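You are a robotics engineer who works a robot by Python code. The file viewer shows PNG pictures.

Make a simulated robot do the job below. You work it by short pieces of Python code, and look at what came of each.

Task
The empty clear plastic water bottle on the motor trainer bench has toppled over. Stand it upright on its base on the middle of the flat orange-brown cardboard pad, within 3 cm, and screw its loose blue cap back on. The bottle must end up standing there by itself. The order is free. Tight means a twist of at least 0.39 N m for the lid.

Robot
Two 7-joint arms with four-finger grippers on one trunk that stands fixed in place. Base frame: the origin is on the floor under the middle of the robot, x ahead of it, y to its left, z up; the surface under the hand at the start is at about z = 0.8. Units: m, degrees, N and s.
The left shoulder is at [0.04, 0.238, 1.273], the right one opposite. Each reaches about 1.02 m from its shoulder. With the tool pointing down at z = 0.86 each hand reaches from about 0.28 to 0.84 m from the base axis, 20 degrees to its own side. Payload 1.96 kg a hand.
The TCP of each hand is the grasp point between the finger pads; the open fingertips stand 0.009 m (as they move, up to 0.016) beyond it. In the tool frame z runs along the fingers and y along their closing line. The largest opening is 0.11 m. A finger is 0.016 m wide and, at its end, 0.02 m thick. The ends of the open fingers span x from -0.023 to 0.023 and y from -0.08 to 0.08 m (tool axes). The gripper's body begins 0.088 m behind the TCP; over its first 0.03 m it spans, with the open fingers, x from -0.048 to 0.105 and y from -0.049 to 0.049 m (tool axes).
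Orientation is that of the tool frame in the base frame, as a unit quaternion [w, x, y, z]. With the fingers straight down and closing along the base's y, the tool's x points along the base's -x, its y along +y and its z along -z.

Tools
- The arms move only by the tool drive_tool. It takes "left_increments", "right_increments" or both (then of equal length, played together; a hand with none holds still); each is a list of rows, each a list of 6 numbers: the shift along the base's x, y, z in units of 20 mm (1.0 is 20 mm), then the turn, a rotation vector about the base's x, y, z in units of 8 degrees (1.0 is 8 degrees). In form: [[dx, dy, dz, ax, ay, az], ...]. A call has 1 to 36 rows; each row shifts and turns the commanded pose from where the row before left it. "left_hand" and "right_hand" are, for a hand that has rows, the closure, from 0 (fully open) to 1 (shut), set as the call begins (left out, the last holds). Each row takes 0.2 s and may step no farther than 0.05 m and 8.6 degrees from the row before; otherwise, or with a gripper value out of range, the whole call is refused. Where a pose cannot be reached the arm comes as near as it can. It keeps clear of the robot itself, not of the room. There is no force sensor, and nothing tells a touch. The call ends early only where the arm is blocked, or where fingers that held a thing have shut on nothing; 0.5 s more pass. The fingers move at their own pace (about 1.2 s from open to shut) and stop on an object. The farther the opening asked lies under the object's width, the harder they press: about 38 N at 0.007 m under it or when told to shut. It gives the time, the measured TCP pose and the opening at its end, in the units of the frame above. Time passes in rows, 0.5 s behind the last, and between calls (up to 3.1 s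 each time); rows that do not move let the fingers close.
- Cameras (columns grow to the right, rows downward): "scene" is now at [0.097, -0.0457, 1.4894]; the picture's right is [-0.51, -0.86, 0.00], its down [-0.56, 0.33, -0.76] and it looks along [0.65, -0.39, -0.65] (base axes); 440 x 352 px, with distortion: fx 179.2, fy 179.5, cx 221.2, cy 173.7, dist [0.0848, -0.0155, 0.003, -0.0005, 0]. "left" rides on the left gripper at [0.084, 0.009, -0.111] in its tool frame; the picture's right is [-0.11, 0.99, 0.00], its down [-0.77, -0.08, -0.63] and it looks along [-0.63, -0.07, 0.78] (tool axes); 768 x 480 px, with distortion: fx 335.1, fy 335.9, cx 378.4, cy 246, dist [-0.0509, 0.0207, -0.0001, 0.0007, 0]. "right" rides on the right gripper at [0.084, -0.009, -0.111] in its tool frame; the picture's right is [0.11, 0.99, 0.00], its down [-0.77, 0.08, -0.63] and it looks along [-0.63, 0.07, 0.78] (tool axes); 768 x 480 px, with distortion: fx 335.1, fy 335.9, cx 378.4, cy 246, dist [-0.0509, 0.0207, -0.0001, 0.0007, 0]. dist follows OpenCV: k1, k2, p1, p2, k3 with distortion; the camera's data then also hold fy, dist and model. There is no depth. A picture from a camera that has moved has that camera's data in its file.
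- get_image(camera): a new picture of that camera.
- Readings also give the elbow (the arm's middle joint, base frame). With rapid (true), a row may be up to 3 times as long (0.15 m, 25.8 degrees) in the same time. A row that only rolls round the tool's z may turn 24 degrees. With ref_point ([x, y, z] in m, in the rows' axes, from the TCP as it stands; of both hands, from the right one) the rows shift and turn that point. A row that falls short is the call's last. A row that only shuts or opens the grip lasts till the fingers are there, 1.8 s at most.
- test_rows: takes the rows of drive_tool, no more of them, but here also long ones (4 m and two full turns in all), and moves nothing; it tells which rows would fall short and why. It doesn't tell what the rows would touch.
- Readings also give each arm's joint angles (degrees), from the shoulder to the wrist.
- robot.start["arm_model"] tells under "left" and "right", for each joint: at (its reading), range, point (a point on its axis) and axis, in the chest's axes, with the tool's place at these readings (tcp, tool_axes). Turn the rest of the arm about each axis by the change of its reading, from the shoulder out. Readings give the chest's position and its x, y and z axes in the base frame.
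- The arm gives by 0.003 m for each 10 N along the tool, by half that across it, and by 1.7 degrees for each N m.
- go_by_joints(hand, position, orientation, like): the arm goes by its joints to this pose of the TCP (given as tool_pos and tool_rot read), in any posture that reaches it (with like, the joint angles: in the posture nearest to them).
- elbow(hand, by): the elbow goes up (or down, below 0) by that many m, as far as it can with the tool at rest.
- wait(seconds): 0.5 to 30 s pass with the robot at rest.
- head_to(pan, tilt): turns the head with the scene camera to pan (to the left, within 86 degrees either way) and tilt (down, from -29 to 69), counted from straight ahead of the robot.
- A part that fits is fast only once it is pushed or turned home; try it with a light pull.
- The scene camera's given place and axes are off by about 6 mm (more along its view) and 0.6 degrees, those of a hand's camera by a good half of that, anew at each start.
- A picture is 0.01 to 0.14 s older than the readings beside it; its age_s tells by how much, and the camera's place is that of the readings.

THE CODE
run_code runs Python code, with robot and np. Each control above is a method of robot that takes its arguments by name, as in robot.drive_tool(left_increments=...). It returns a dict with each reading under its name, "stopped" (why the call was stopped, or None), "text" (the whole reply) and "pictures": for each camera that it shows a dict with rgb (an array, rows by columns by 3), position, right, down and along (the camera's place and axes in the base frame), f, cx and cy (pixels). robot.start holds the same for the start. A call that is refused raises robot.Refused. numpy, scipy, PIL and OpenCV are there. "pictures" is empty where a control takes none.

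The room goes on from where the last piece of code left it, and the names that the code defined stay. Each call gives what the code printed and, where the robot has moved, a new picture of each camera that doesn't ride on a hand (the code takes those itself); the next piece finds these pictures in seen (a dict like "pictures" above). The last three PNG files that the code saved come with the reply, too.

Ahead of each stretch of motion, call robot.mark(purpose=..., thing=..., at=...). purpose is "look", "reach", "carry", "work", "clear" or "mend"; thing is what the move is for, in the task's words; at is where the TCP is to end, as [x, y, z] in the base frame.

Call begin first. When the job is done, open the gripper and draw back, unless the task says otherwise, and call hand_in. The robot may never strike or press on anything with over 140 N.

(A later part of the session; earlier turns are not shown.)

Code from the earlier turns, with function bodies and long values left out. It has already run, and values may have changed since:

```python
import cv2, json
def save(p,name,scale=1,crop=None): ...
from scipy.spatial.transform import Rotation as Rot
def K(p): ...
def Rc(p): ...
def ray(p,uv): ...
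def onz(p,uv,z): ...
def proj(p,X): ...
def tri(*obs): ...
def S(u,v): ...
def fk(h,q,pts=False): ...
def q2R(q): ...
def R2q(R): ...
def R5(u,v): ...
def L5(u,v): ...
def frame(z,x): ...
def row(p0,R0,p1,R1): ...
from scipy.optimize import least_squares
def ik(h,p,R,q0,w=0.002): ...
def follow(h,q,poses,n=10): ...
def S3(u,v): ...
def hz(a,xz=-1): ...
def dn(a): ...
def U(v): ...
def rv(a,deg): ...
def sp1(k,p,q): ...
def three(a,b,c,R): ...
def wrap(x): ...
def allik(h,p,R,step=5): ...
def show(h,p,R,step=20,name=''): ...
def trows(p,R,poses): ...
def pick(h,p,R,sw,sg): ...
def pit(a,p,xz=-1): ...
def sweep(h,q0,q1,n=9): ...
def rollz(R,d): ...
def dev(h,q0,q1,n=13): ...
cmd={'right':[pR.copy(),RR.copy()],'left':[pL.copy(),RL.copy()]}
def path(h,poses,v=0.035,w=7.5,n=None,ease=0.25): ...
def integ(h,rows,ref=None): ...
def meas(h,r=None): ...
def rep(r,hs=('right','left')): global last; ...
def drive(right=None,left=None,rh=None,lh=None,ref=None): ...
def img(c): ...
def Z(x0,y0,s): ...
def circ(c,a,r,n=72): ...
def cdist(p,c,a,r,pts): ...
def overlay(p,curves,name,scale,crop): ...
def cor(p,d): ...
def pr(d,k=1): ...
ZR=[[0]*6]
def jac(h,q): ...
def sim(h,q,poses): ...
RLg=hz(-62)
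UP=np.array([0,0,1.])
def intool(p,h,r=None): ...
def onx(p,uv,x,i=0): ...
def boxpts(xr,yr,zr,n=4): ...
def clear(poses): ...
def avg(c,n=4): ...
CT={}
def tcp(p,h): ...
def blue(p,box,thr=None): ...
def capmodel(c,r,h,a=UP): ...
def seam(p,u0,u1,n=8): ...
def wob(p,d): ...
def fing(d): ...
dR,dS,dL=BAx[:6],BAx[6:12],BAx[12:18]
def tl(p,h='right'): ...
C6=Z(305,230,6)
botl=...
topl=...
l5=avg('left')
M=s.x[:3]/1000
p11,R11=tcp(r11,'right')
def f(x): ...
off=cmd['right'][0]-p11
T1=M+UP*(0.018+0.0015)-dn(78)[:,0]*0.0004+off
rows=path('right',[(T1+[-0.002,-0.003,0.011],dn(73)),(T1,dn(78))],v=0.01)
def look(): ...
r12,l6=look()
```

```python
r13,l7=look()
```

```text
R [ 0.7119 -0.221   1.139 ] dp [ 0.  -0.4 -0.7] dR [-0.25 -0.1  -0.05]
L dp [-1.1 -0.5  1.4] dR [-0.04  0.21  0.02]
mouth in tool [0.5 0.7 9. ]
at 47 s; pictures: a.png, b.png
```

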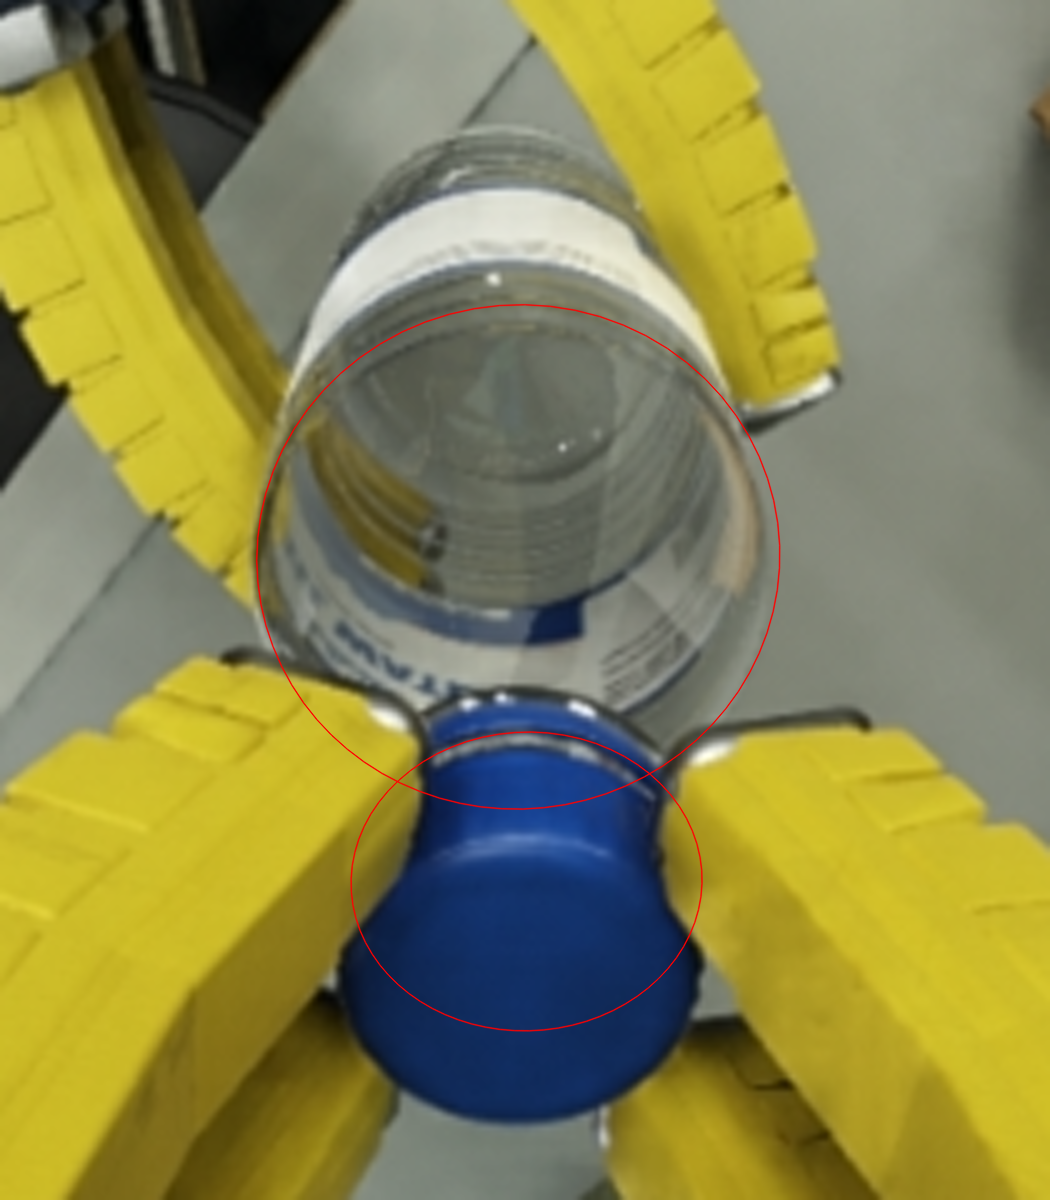

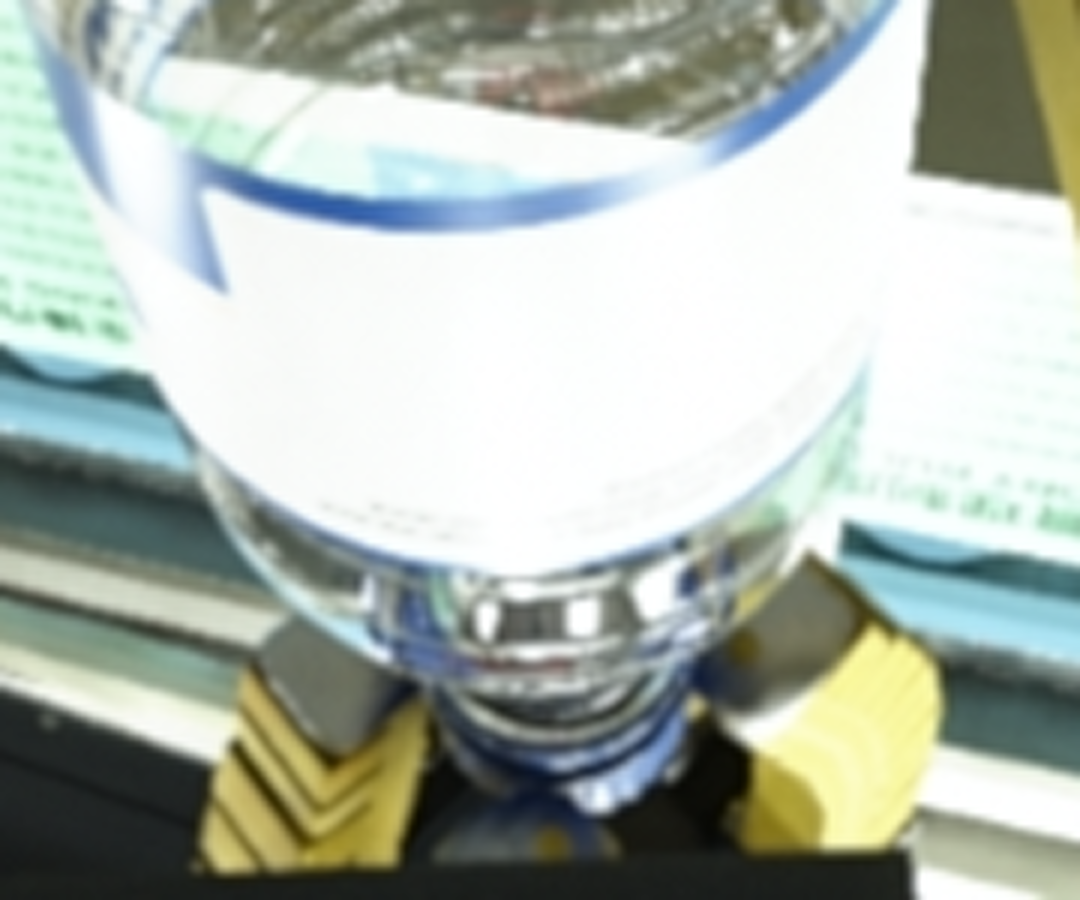

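```python
def shift(a,b,box):
    A_=cv2.cvtColor(a['rgb'],cv2.COLOR_RGB2GRAY).astype(np.float32);B_=cv2.cvtColor(b['rgb'],cv2.COLOR_RGB2GRAY).astype(np.float32)
    t=A_[box[1]:box[3],box[0]:box[2]];m=12;x0,y0=max(0,box[0]-m),max(0,box[1]-m)
    c=cv2.matchTemplate(B_[y0:box[3]+m,x0:box[2]+m],t,cv2.TM_CCOEFF_NORMED);_,v,_,l=cv2.minMaxLoc(c)
    W=np.array([[1,0,x0+l[0]],[0,1,y0+l[1]]],np.float32)
    try: v,W=cv2.findTransformECC(t,B_,W,cv2.MOTION_TRANSLATION,(3,60,1e-5),None,1)
    except cv2.error: pass
    return np.array([W[0,2]-box[0],W[1,2]-box[1],v]).round(2)
def lrep(b):
    print('knobs',shift(l6,b,(315,8,495,75)),'sill',shift(l6,b,(140,75,255,125)),'label',shift(l6,b,(415,248,460,282)),'water',shift(l6,b,(333,292,372,335)),'rib',shift(l6,b,(640,300,700,400)))
lrep(l7)
def twist(deg,dz):
    n=int(np.ceil(deg/8.4));return [[0,0,-dz/n/0.02,0,0,-deg/n/8]]*n
robot.mark(purpose='work',thing='the blue cap',at=[float(v) for v in cmd['right'][0]-UP*0.004])
r=drive(right=twist(16,0.0012)+twist(193,0.0016));turned=209
```

```text
knobs [ 0.11 -0.52  1.  ] sill [-0.42 -0.92  1.  ] label [-0.04  0.12  0.99] water [0.33 0.68 0.99] rib [-0.41  0.25  0.99]
t 52.4 stopped None
  right [ 0.7129 -0.2204  1.1349] dp mm [ 1.1  0.2 -1.9] dR [-0.1  -0.05 -0.23] open 0.0189 q [ 107.2   28.  -108.9   71.5  139.7 -102.6   23.4] el [ 0.43 -0.42  1.38]
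  left [ 0.7174 -0.2318  0.9593] dp mm [ 0.2 -0.7  1.2] dR [-0.22  0.42 -0.23] open 0.0604 q [ 63.1   5.2 -93.8  63.7  64.9  19.4  -6.2] el [0.43 0.24 1.07]
at 52 s; pictures: scene
```

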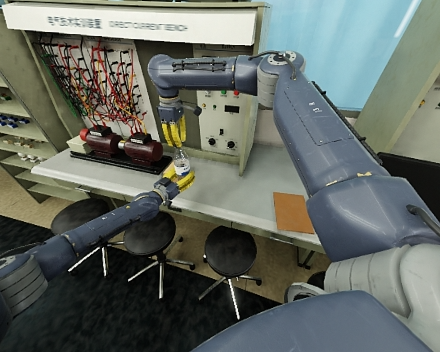

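```python
r14,l8=look();lrep(l8)
```

```text
R [ 0.7112 -0.2193  1.1361] dp [-0.6  1.4 -0.7] dR [ 0.06  0.05 -0.08]
L dp [ 0.4 -0.9  0.1] dR [-0.22  0.47 -0.03]
mouth in tool [ 0.1 -2.   6.1]
knobs [-0.39  0.49  1.  ] sill [-1.   -1.57  0.99] label [-0.26 -0.02  0.98] water [0.23 0.69 0.98] rib [-1.39  0.32  0.97]
at 52 s; pictures: a.png, b.png
```

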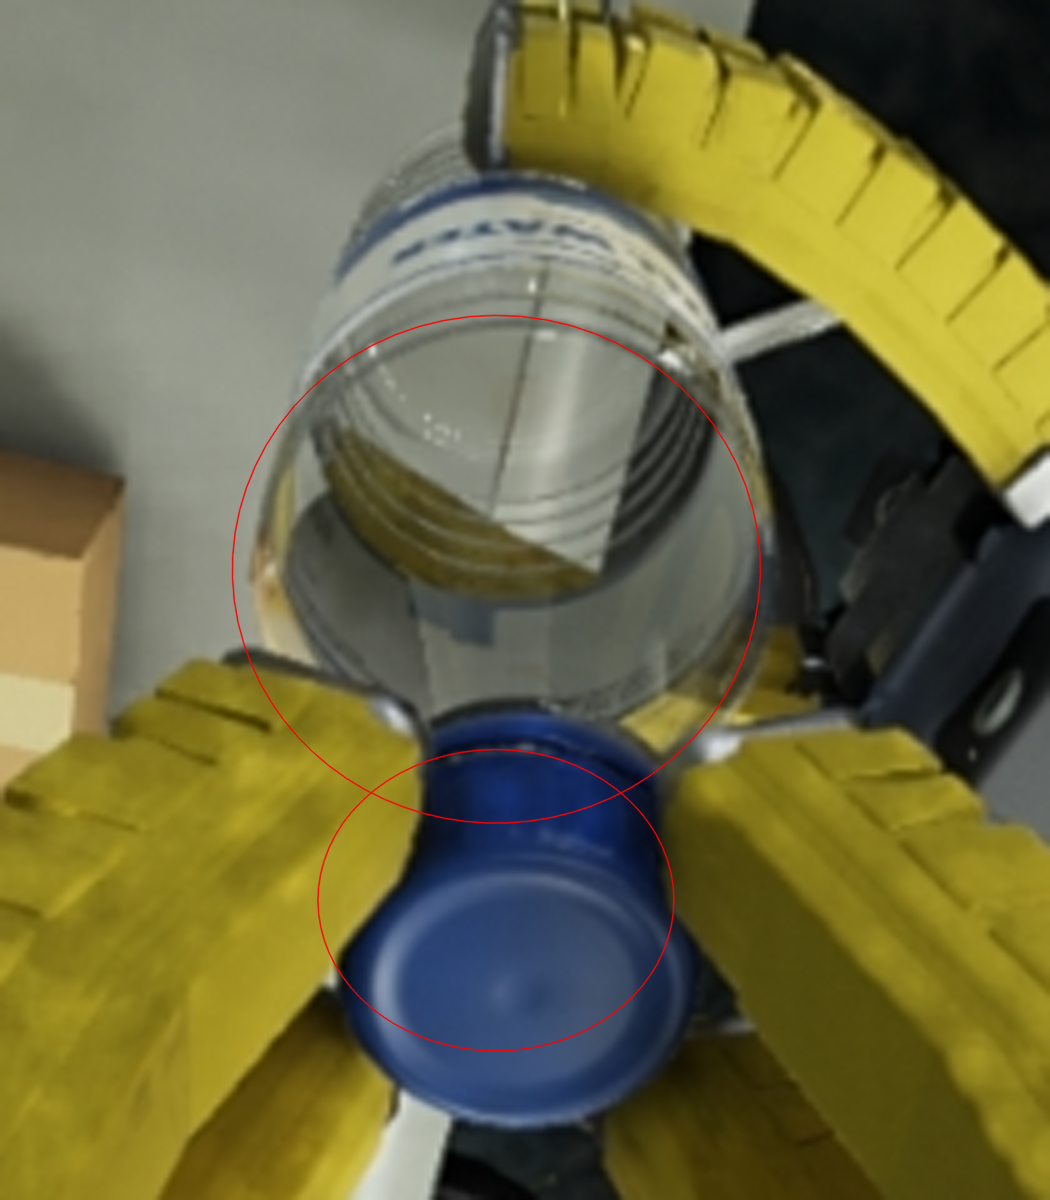

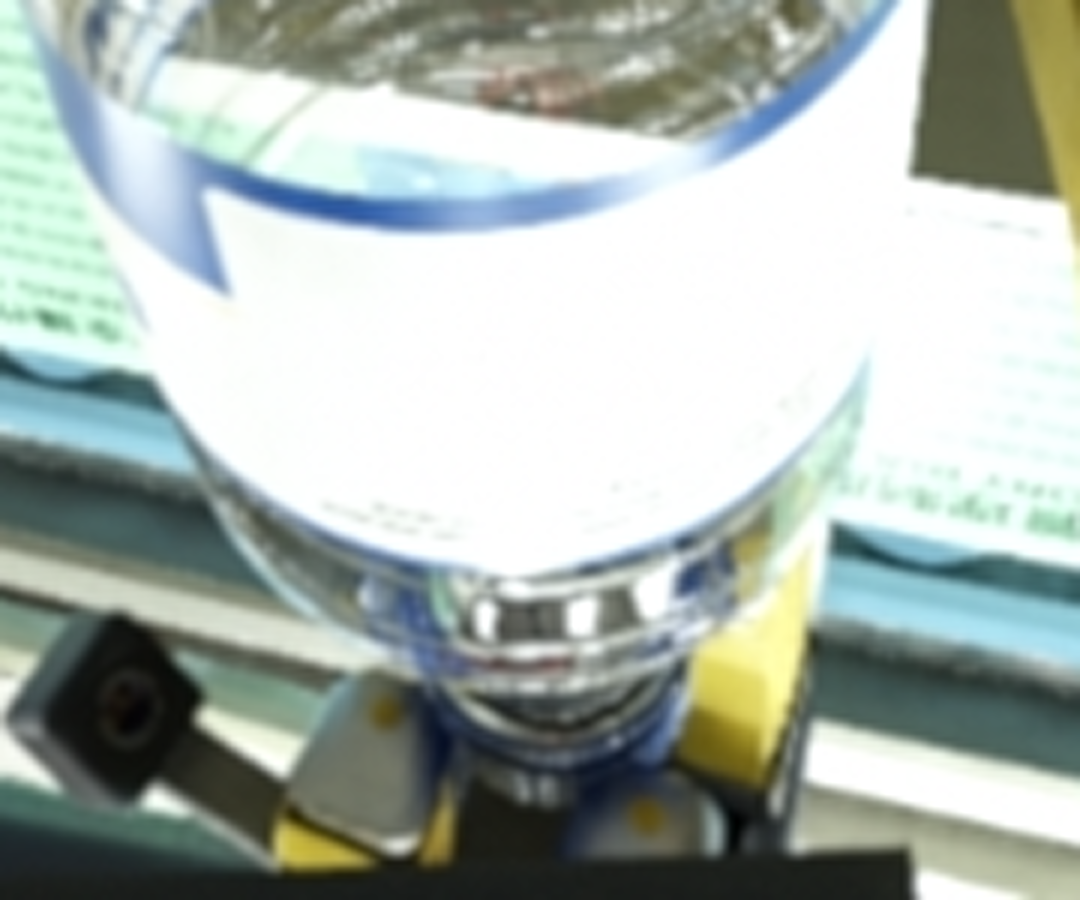

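```python
robot.mark(purpose='work',thing='the blue cap',at=[float(v) for v in cmd['right'][0]-UP*0.0006])
r=drive(right=twist(67,0.0006));turned+=67
```

```text
t 54.7 stopped None
  right [ 0.7129 -0.2206  1.1354] dp mm [ 1.1  0.  -0.8] dR [0.24 0.08 0.39] open 0.0185 q [ 111.3   26.5 -117.4   71.5  143.3  -96.2   85. ] el [ 0.43 -0.41  1.41]
  left [ 0.7173 -0.2329  0.959 ] dp mm [ 0.1 -1.8  0.9] dR [ 0.22  0.06 -0.34] open 0.0565 q [ 63.3   5.1 -93.9  63.8  64.7  19.1  -6.3] el [0.44 0.24 1.07]
at 55 s; pictures: scene
```

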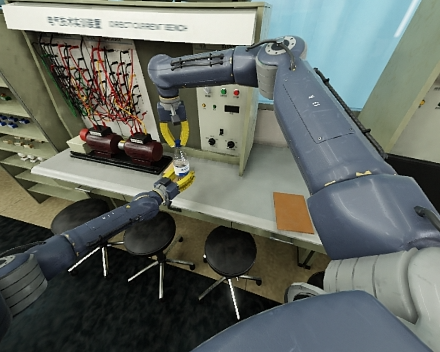

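```python
r15,l9=look();lrep(l9)
```

```text
R [ 0.7122 -0.2202  1.1357] dp [ 0.3  0.5 -0.6] dR [0.28 0.09 0.63]
L dp [ 0.  -1.5  0.4] dR [ 0.4   0.08 -0.16]
mouth in tool [-0.6 -0.4  5.7]
knobs [1.57 0.61 1.  ] sill [2.17 0.94 0.99] label [-12.87   2.32   0.73] water [1.04 6.64 0.84] rib [2.9  1.48 0.99]
at 55 s; pictures: a.png, b.png
```

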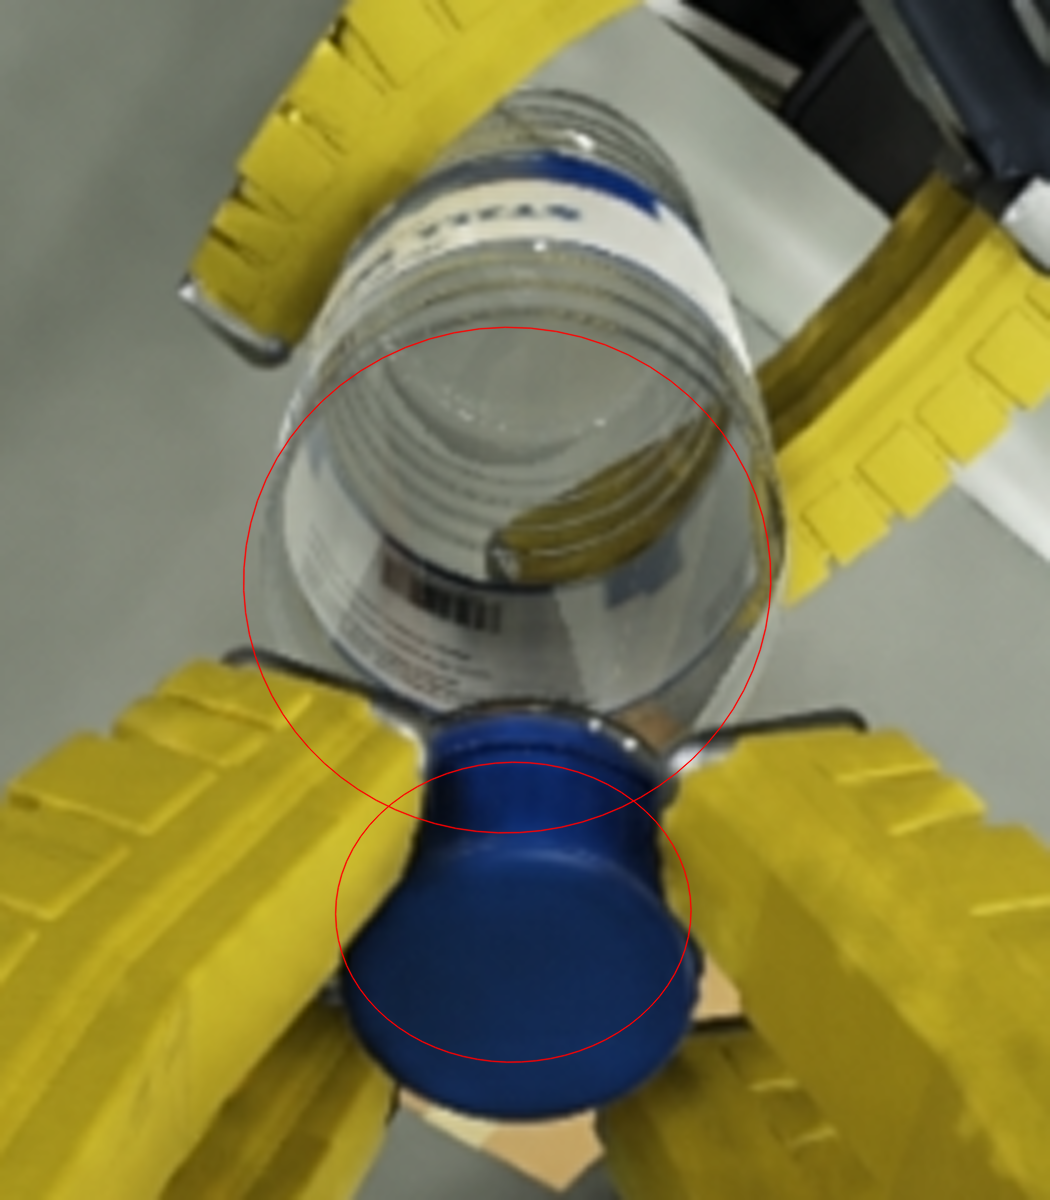

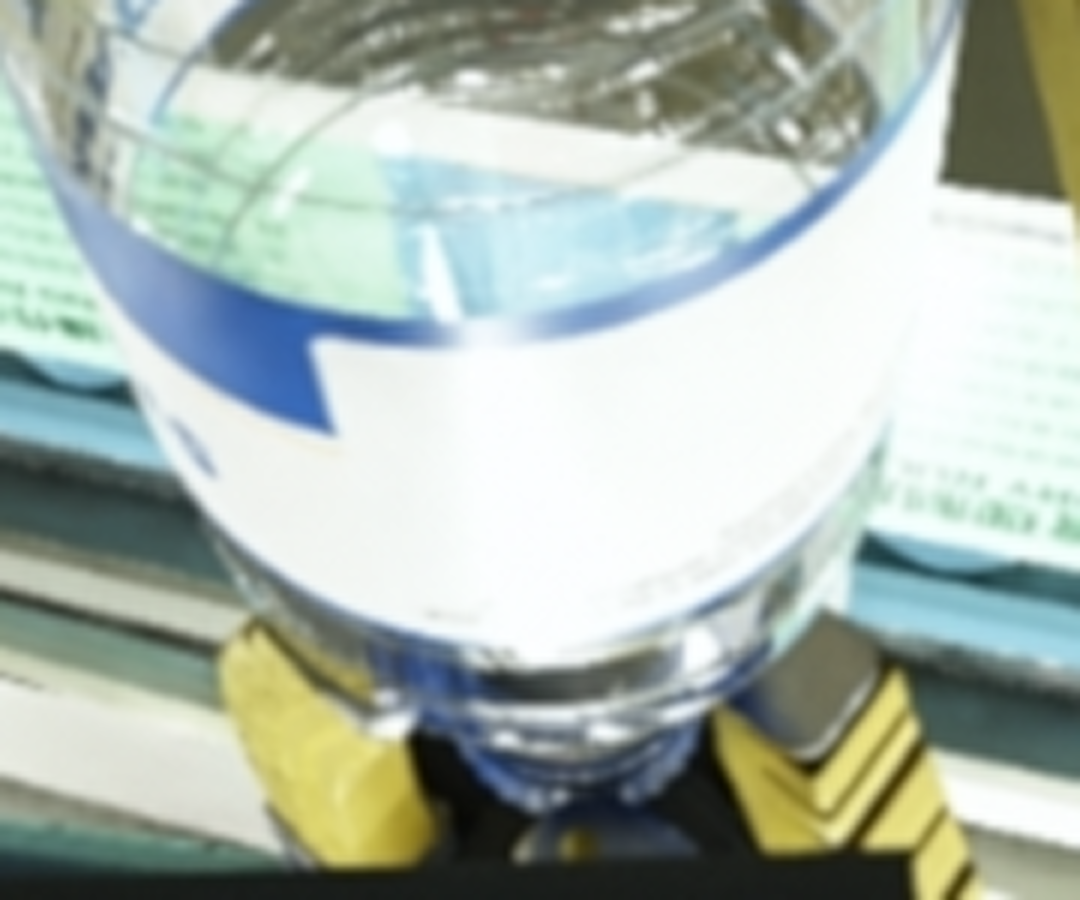

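```python
save(l9,'l.png',2);save(l9,'c.png',6,(305,230,490,465));save(r15,'r.png',2)
```

```text
at 55 s; pictures: l.png, c.png, r.png
```

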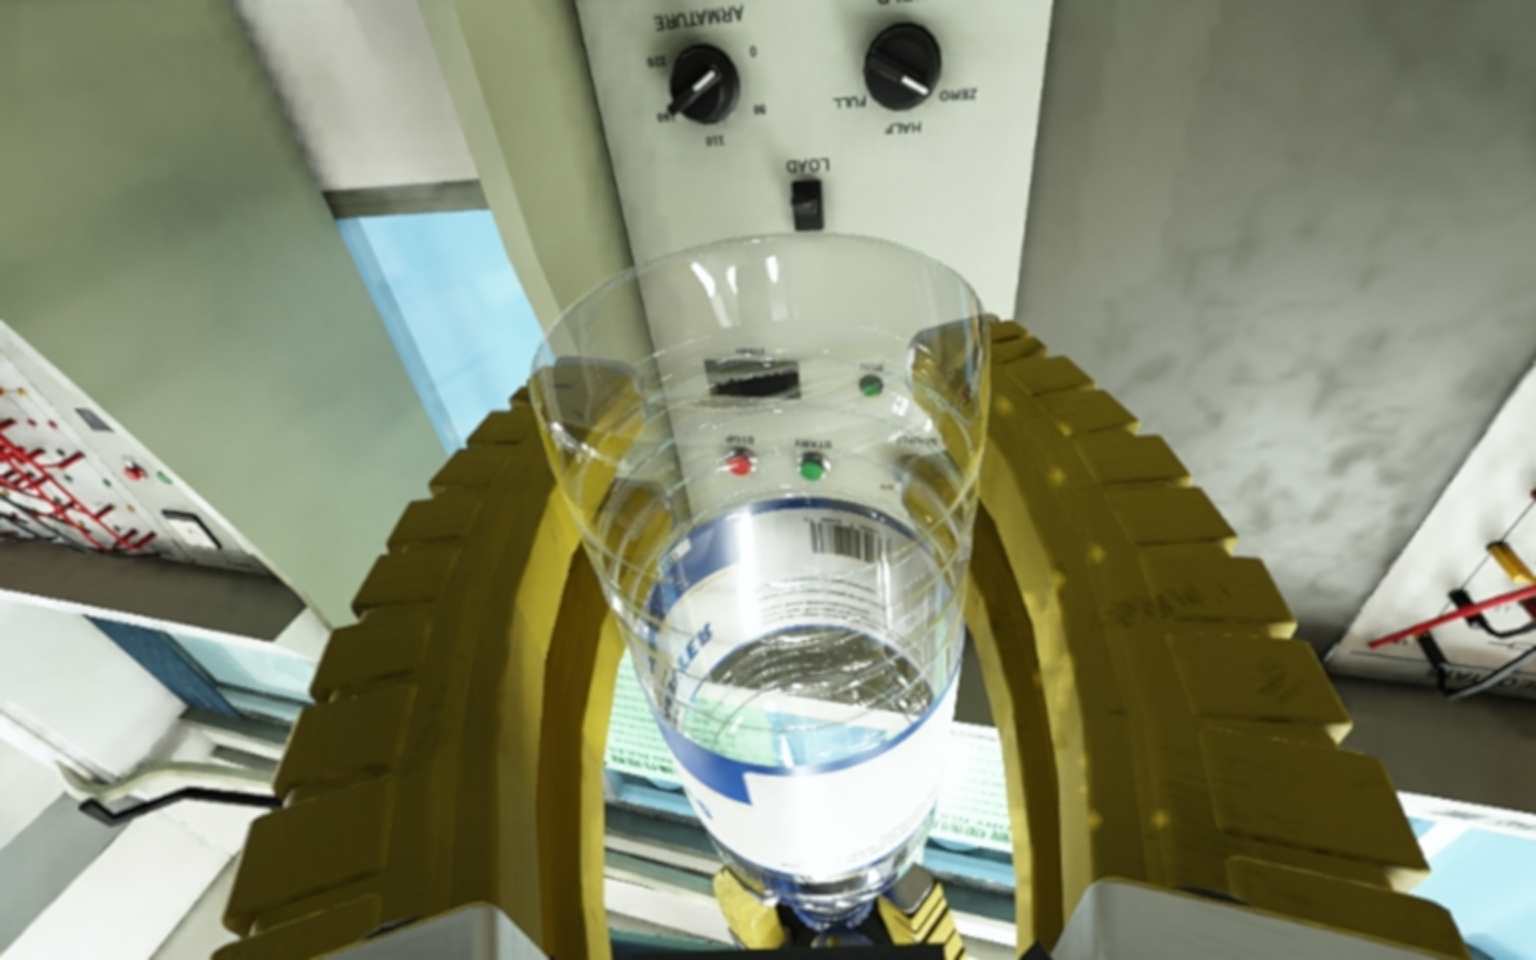

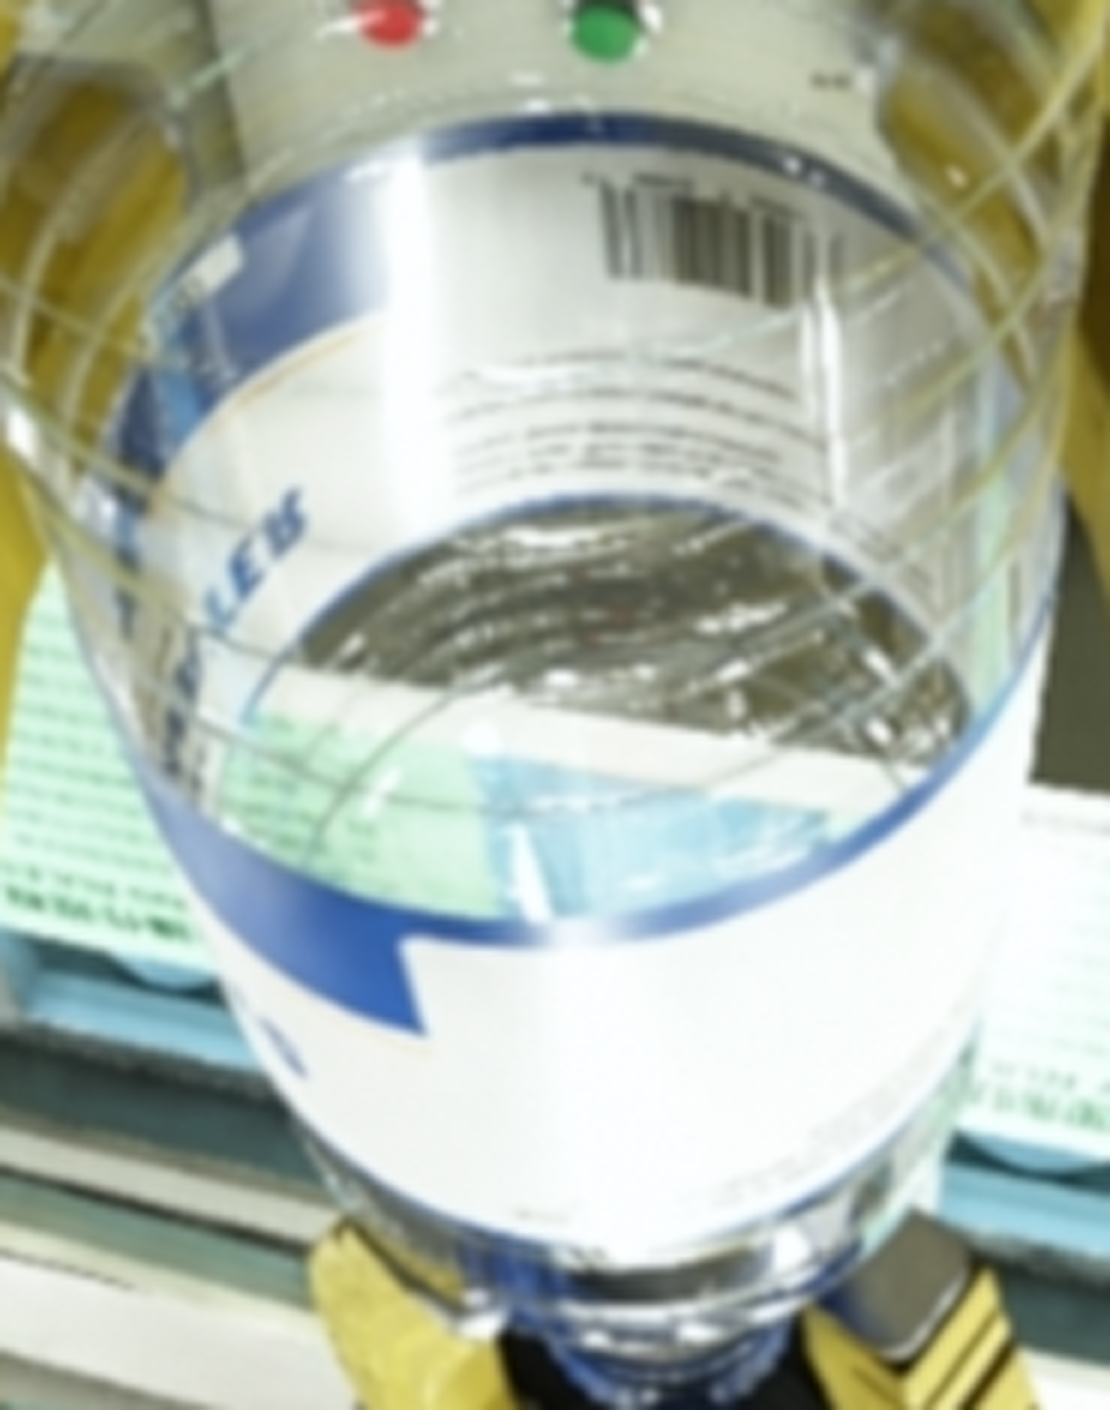

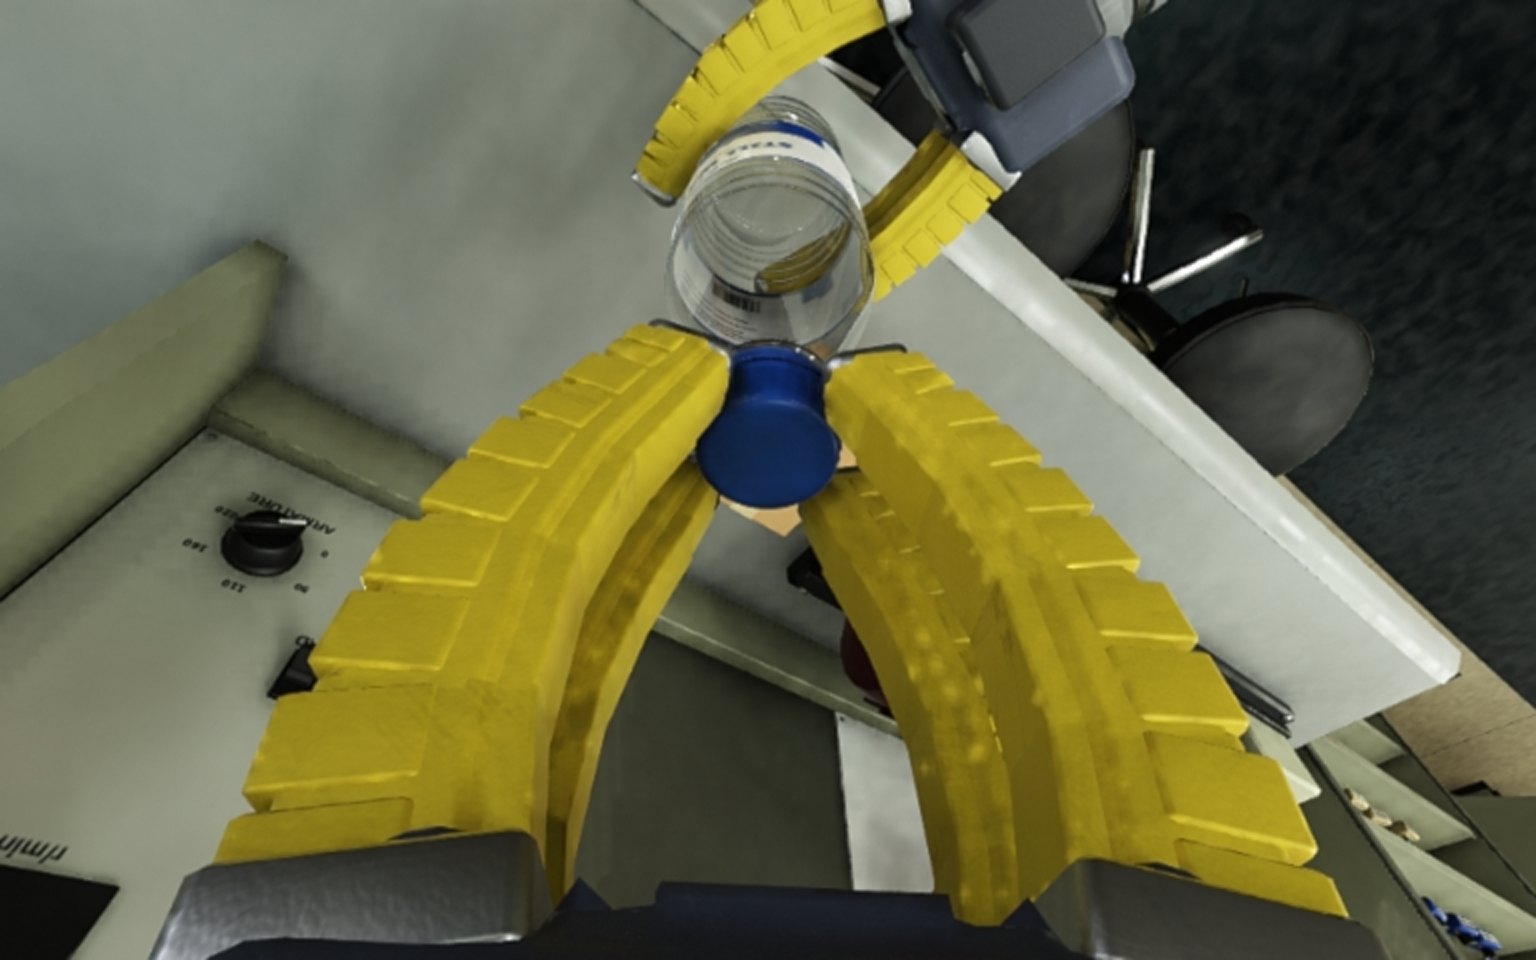

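```python
botl9=[C6(*u) for u in [(120,400),(240,215),(420,132),(600,112),(760,135),(900,205),(1030,650),(950,752),(850,840),(700,900),(580,918),(450,912),(330,885),(200,822)]]
topl9=[C6(*u) for u in [(255,705),(310,625),(420,545),(520,512),(630,498),(730,510),(330,1155),(420,1222),(520,1255),(720,1248),(830,1200),(930,1115)]]
def fitl(bl,tp,ring=None):
    def f(x):
        a=U([1,x[3]/1000,x[4]/1000]);c=x[:3]/1000
        return np.r_[cdist(CT['left'],c,a,0.0319,bl),cdist(CT['left'],c-a*0.0498,a,0.0319,tp)]
    s=least_squares(f,[-15,0,-15,0,0],loss='soft_l1');return s.x
print(fitl(botl,topl),fitl(botl9,topl9))
def ang(x,uv,d):
    P=onx(CT['left'],uv,x[0]/1000-d)-x[:3]/1000;return np.degrees(np.arctan2(P[1],-P[2])),np.hypot(P[1],P[2])
print(ang(fitl(botl,topl),C6(288,772),0.002),ang(fitl(botl9,topl9),C6(400,940),0.002))
for k in ('r12','r13','r14','r15'): print(k,np.degrees(np.arctan2(*tcp(globals()[k],'right')[1][1::-1,0])))
print(np.degrees(np.arctan2(*cmd['right'][1][1::-1,0])))
```

```text
[-15.5186   5.0194 -17.0859  -2.6683 -16.1091] [-13.9665   5.2239 -24.8672  -8.806  -39.295 ]
(np.float64(-29.481859270003447), np.float64(0.03242677173166611)) (np.float64(-16.189002964303498), np.float64(0.03325057058050637))
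r12 78.09313217213712
r13 77.95124186163844
r14 -131.08382651027742
r15 162.62545297584794
162.0
at 55 s; pictures: none, as the robot has not moved
```

```python
sh=0.008*RLg[:,2]
robot.mark(purpose='work',thing='the blue cap',at=[float(v) for v in cmd['right'][0]])
r=drive(left=[list(sh/0.06)+[0,0,0]]*3+ZR*5,right=ZR*4+[[0,0,0,0,0,-3.5/8]]*4,lh=1.0,rh=1.0);turned+=14
```

```text
t 57.0 stopped None
  right [ 0.7121 -0.2214  1.1352] dp mm [ 0.3 -0.8 -1. ] dR [ 0.36  0.02 -0.52] open 0.0172 q [ 111.9   26.3 -118.8   71.7  143.7  -94.9   99. ] el [ 0.43 -0.41  1.41]
  left [ 0.72   -0.2406  0.9587] dp mm [-0.9 -2.4  0.6] dR [ 0.11  0.03 -0.01] open 0.0417 q [ 63.4   3.7 -94.2  61.6  64.2  19.8  -5.5] el [0.44 0.23 1.07]
at 57 s; pictures: scene
```

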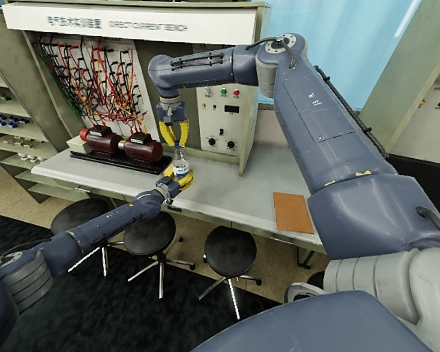

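```python
r16,l10=look();lrep(l10);save(l10,'b.png',6,(305,230,490,480))
```

```text
R [ 0.713  -0.2206  1.1335] dp [ 1.2 -0.  -2.7] dR [ 0.39 -0.05 -0.31]
L dp [ 5.5 -8.4 -0.3] dR [0.11 0.03 0.22]
mouth in tool [ 0.3 -0.2  3.5]
knobs [-0.87  2.64  0.99] sill [-2.69  2.55  0.99] label [9.3  6.81 0.27] water [14.64 13.27  0.71] rib [7.99 3.81 0.89]
at 57 s; pictures: a.png, b.png
```

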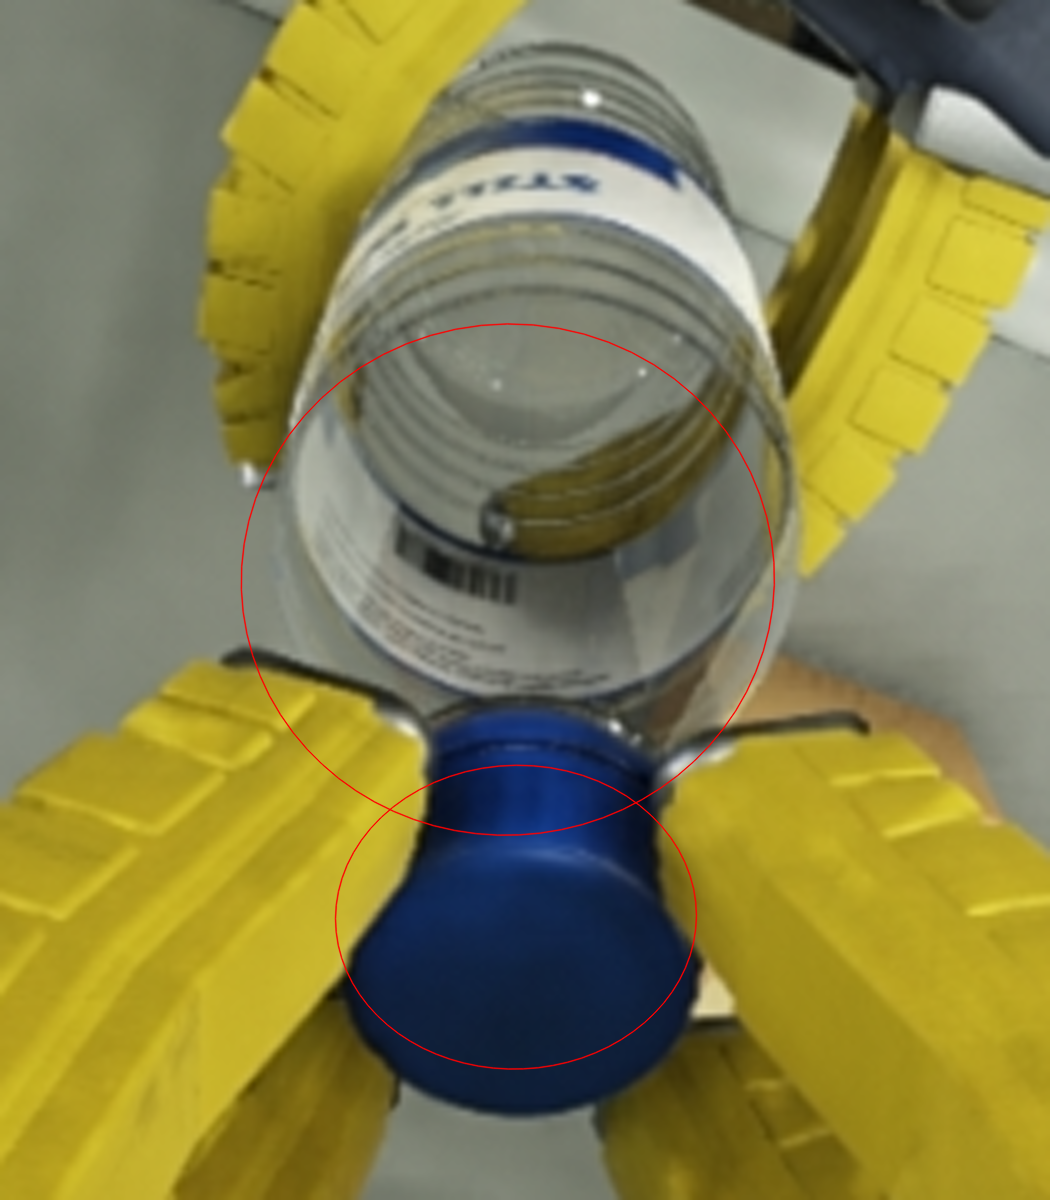

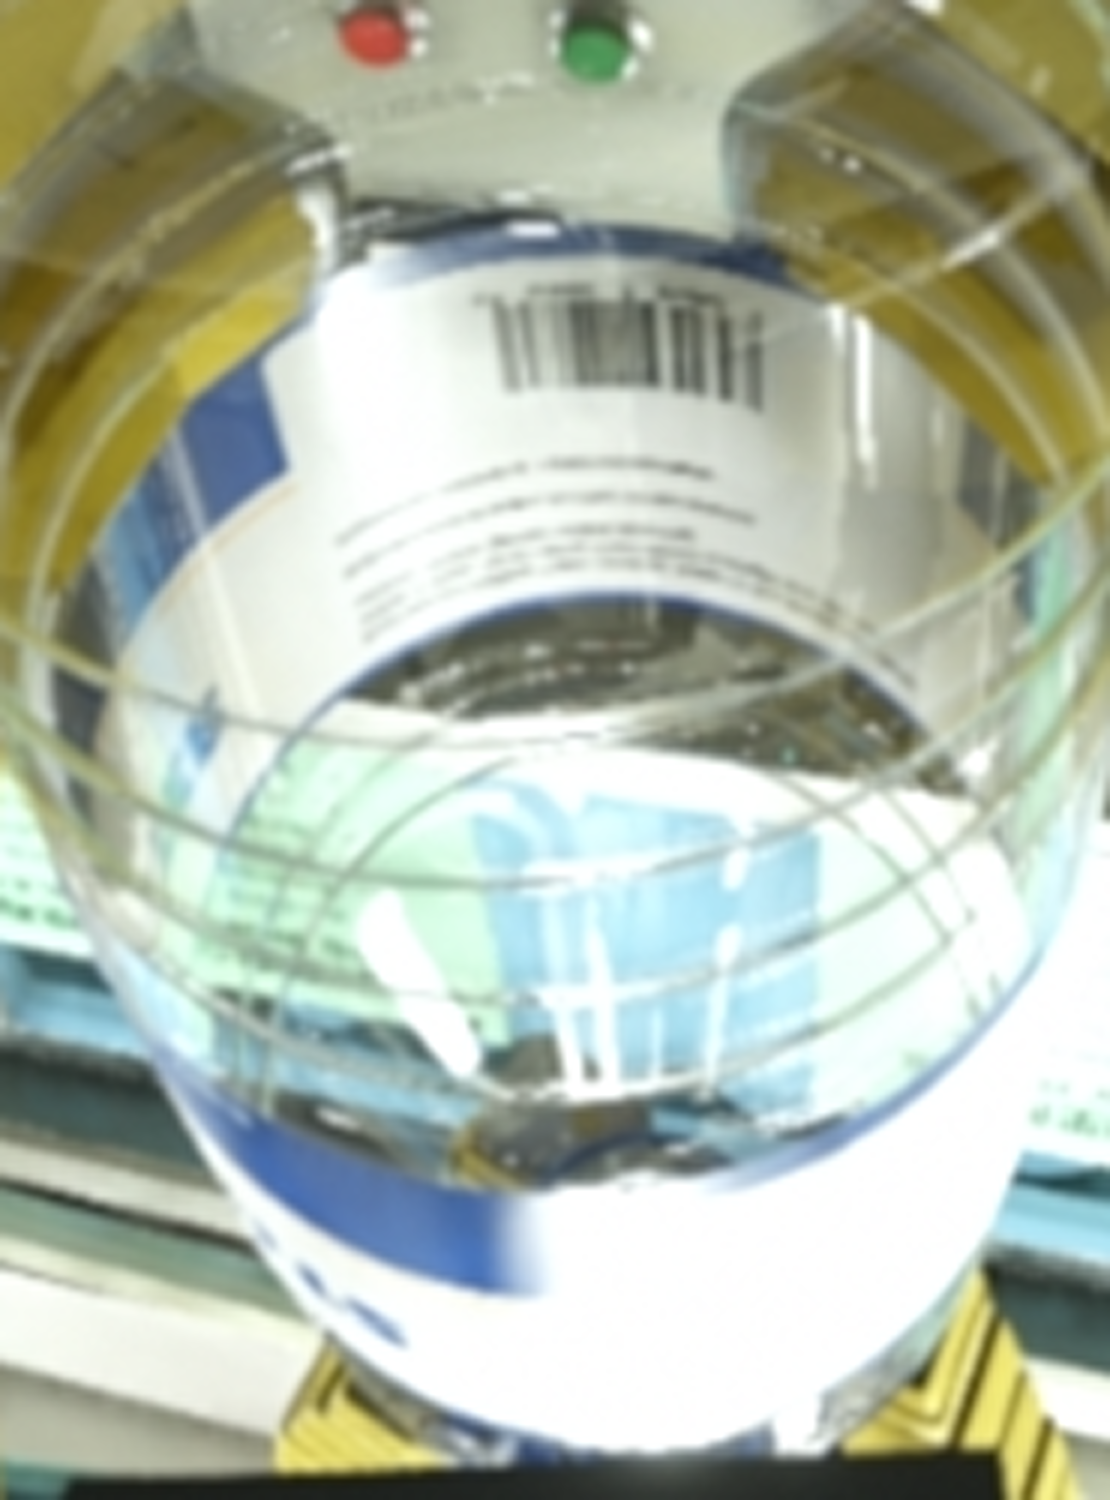

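```python
botl10=[C6(*u) for u in [(110,520),(200,395),(300,315),(450,237),(600,218),(740,242),(980,425),(1010,1000),(900,1095),(750,1165),(480,1190),(350,1165),(220,1100)]]
topl10=[C6(*u) for u in [(235,835),(300,735),(400,655),(520,608),(640,595),(760,612),(870,672),(290,1300),(400,1405),(820,1395),(920,1310),(970,1250)]]
x10=fitl(botl10,topl10);print(x10)
save(l10,'l.png',2);save(r16,'r.png',2);save(avg('scene'),'s.png',8,(140,90,230,200))
```

```text
[-15.2998   5.1563 -37.8672  -8.6328 -93.0636]
at 57 s; pictures: l.png, r.png, s.png
```

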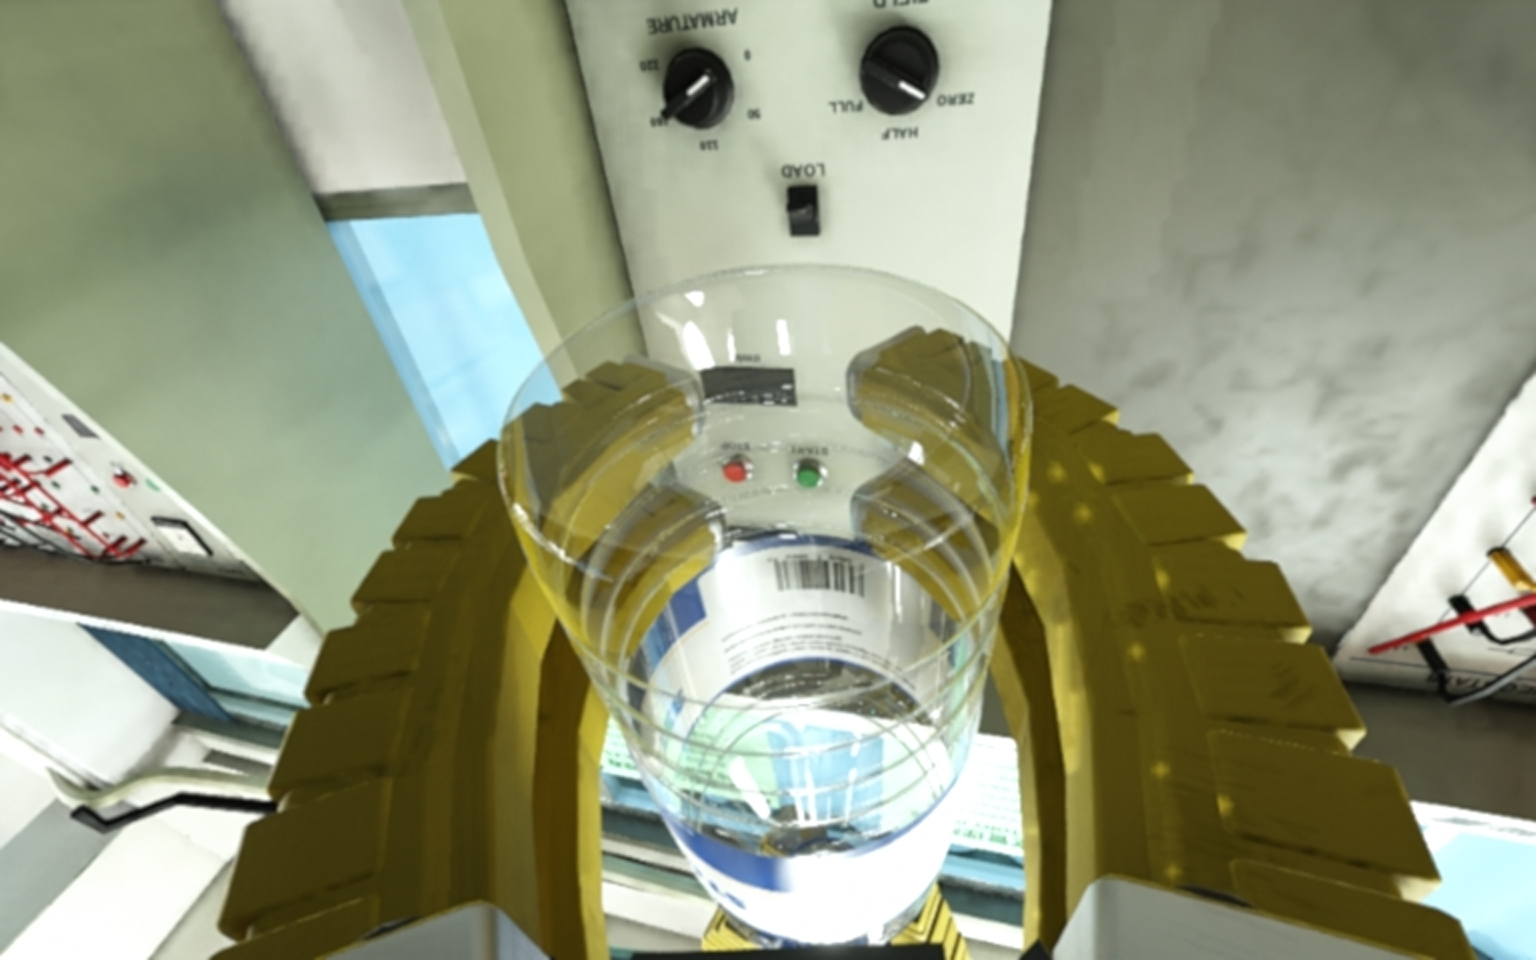

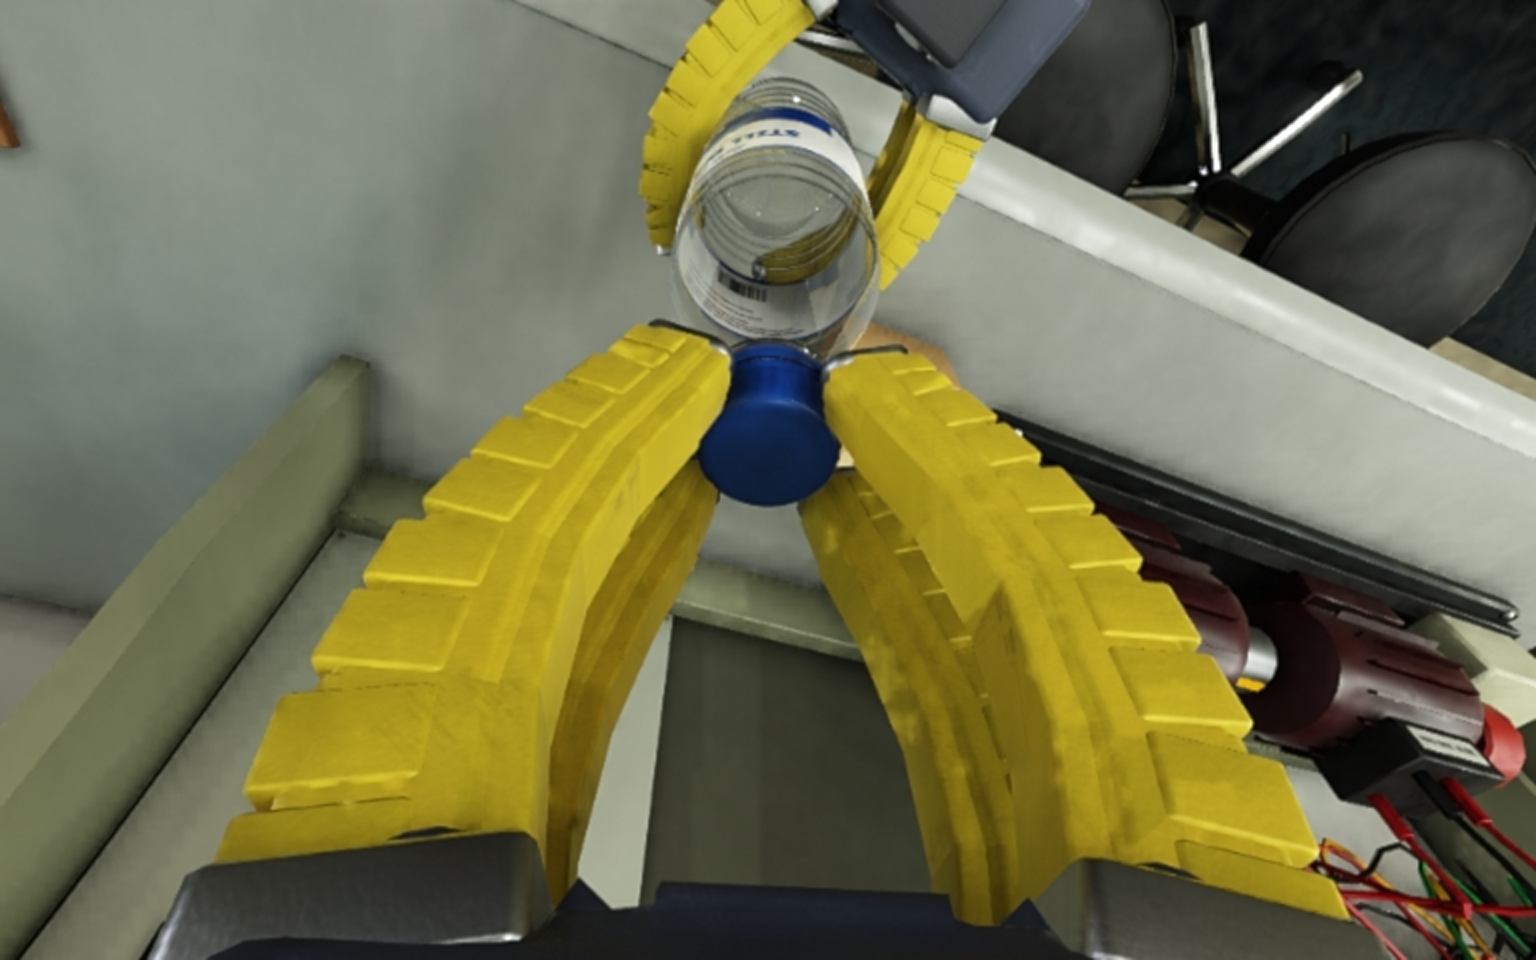

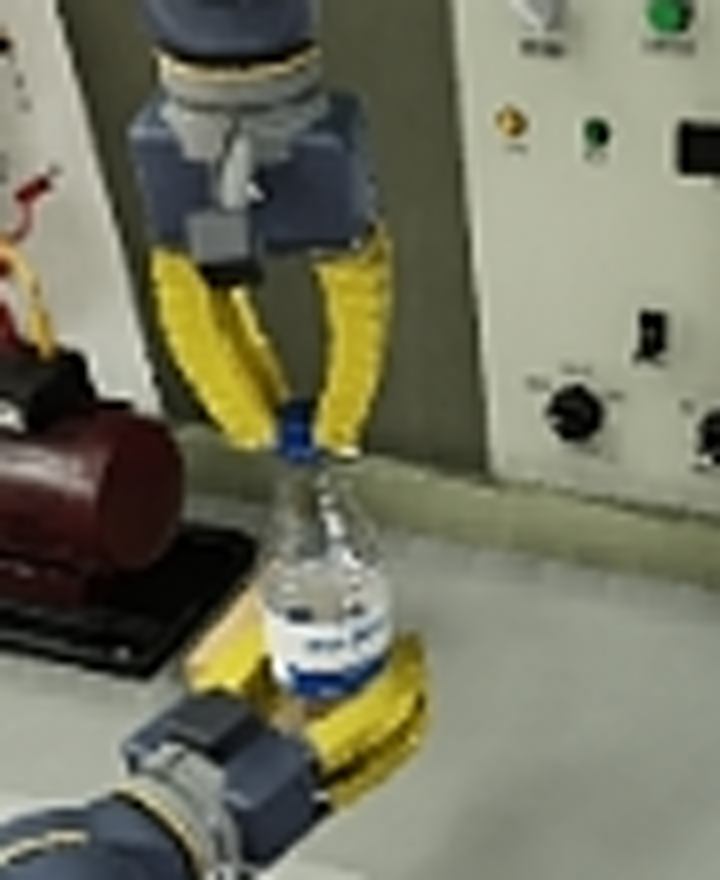

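```python
sh=0.021*RLg[:,2]
robot.mark(purpose='mend',thing='the water bottle',at=[float(v) for v in cmd['left'][0]+sh])
r=drive(left=[list(sh/0.02/6)+[0,0,0]]*6,right=[[0,0,-0.001/0.02/6,0,0,-2.5/8]]*6);turned+=15
```

```text
t 58.8 stopped None
  right [ 0.7104 -0.2215  1.1327] dp mm [-1.4 -0.9 -2.5] dR [-0.21  0.09 -0.65] open 0.0165 q [ 112.    26.1 -119.2   71.7  143.7  -95.2  114.4] el [ 0.42 -0.41  1.41]
  left [ 0.7303 -0.2576  0.959 ] dp mm [-0.5 -0.9  0.9] dR [-0.15 -0.1  -0.05] open 0.0175 q [ 64.9   0.2 -97.3  56.   61.8  23.   -1.3] el [0.44 0.21 1.08]
at 59 s; pictures: scene
```

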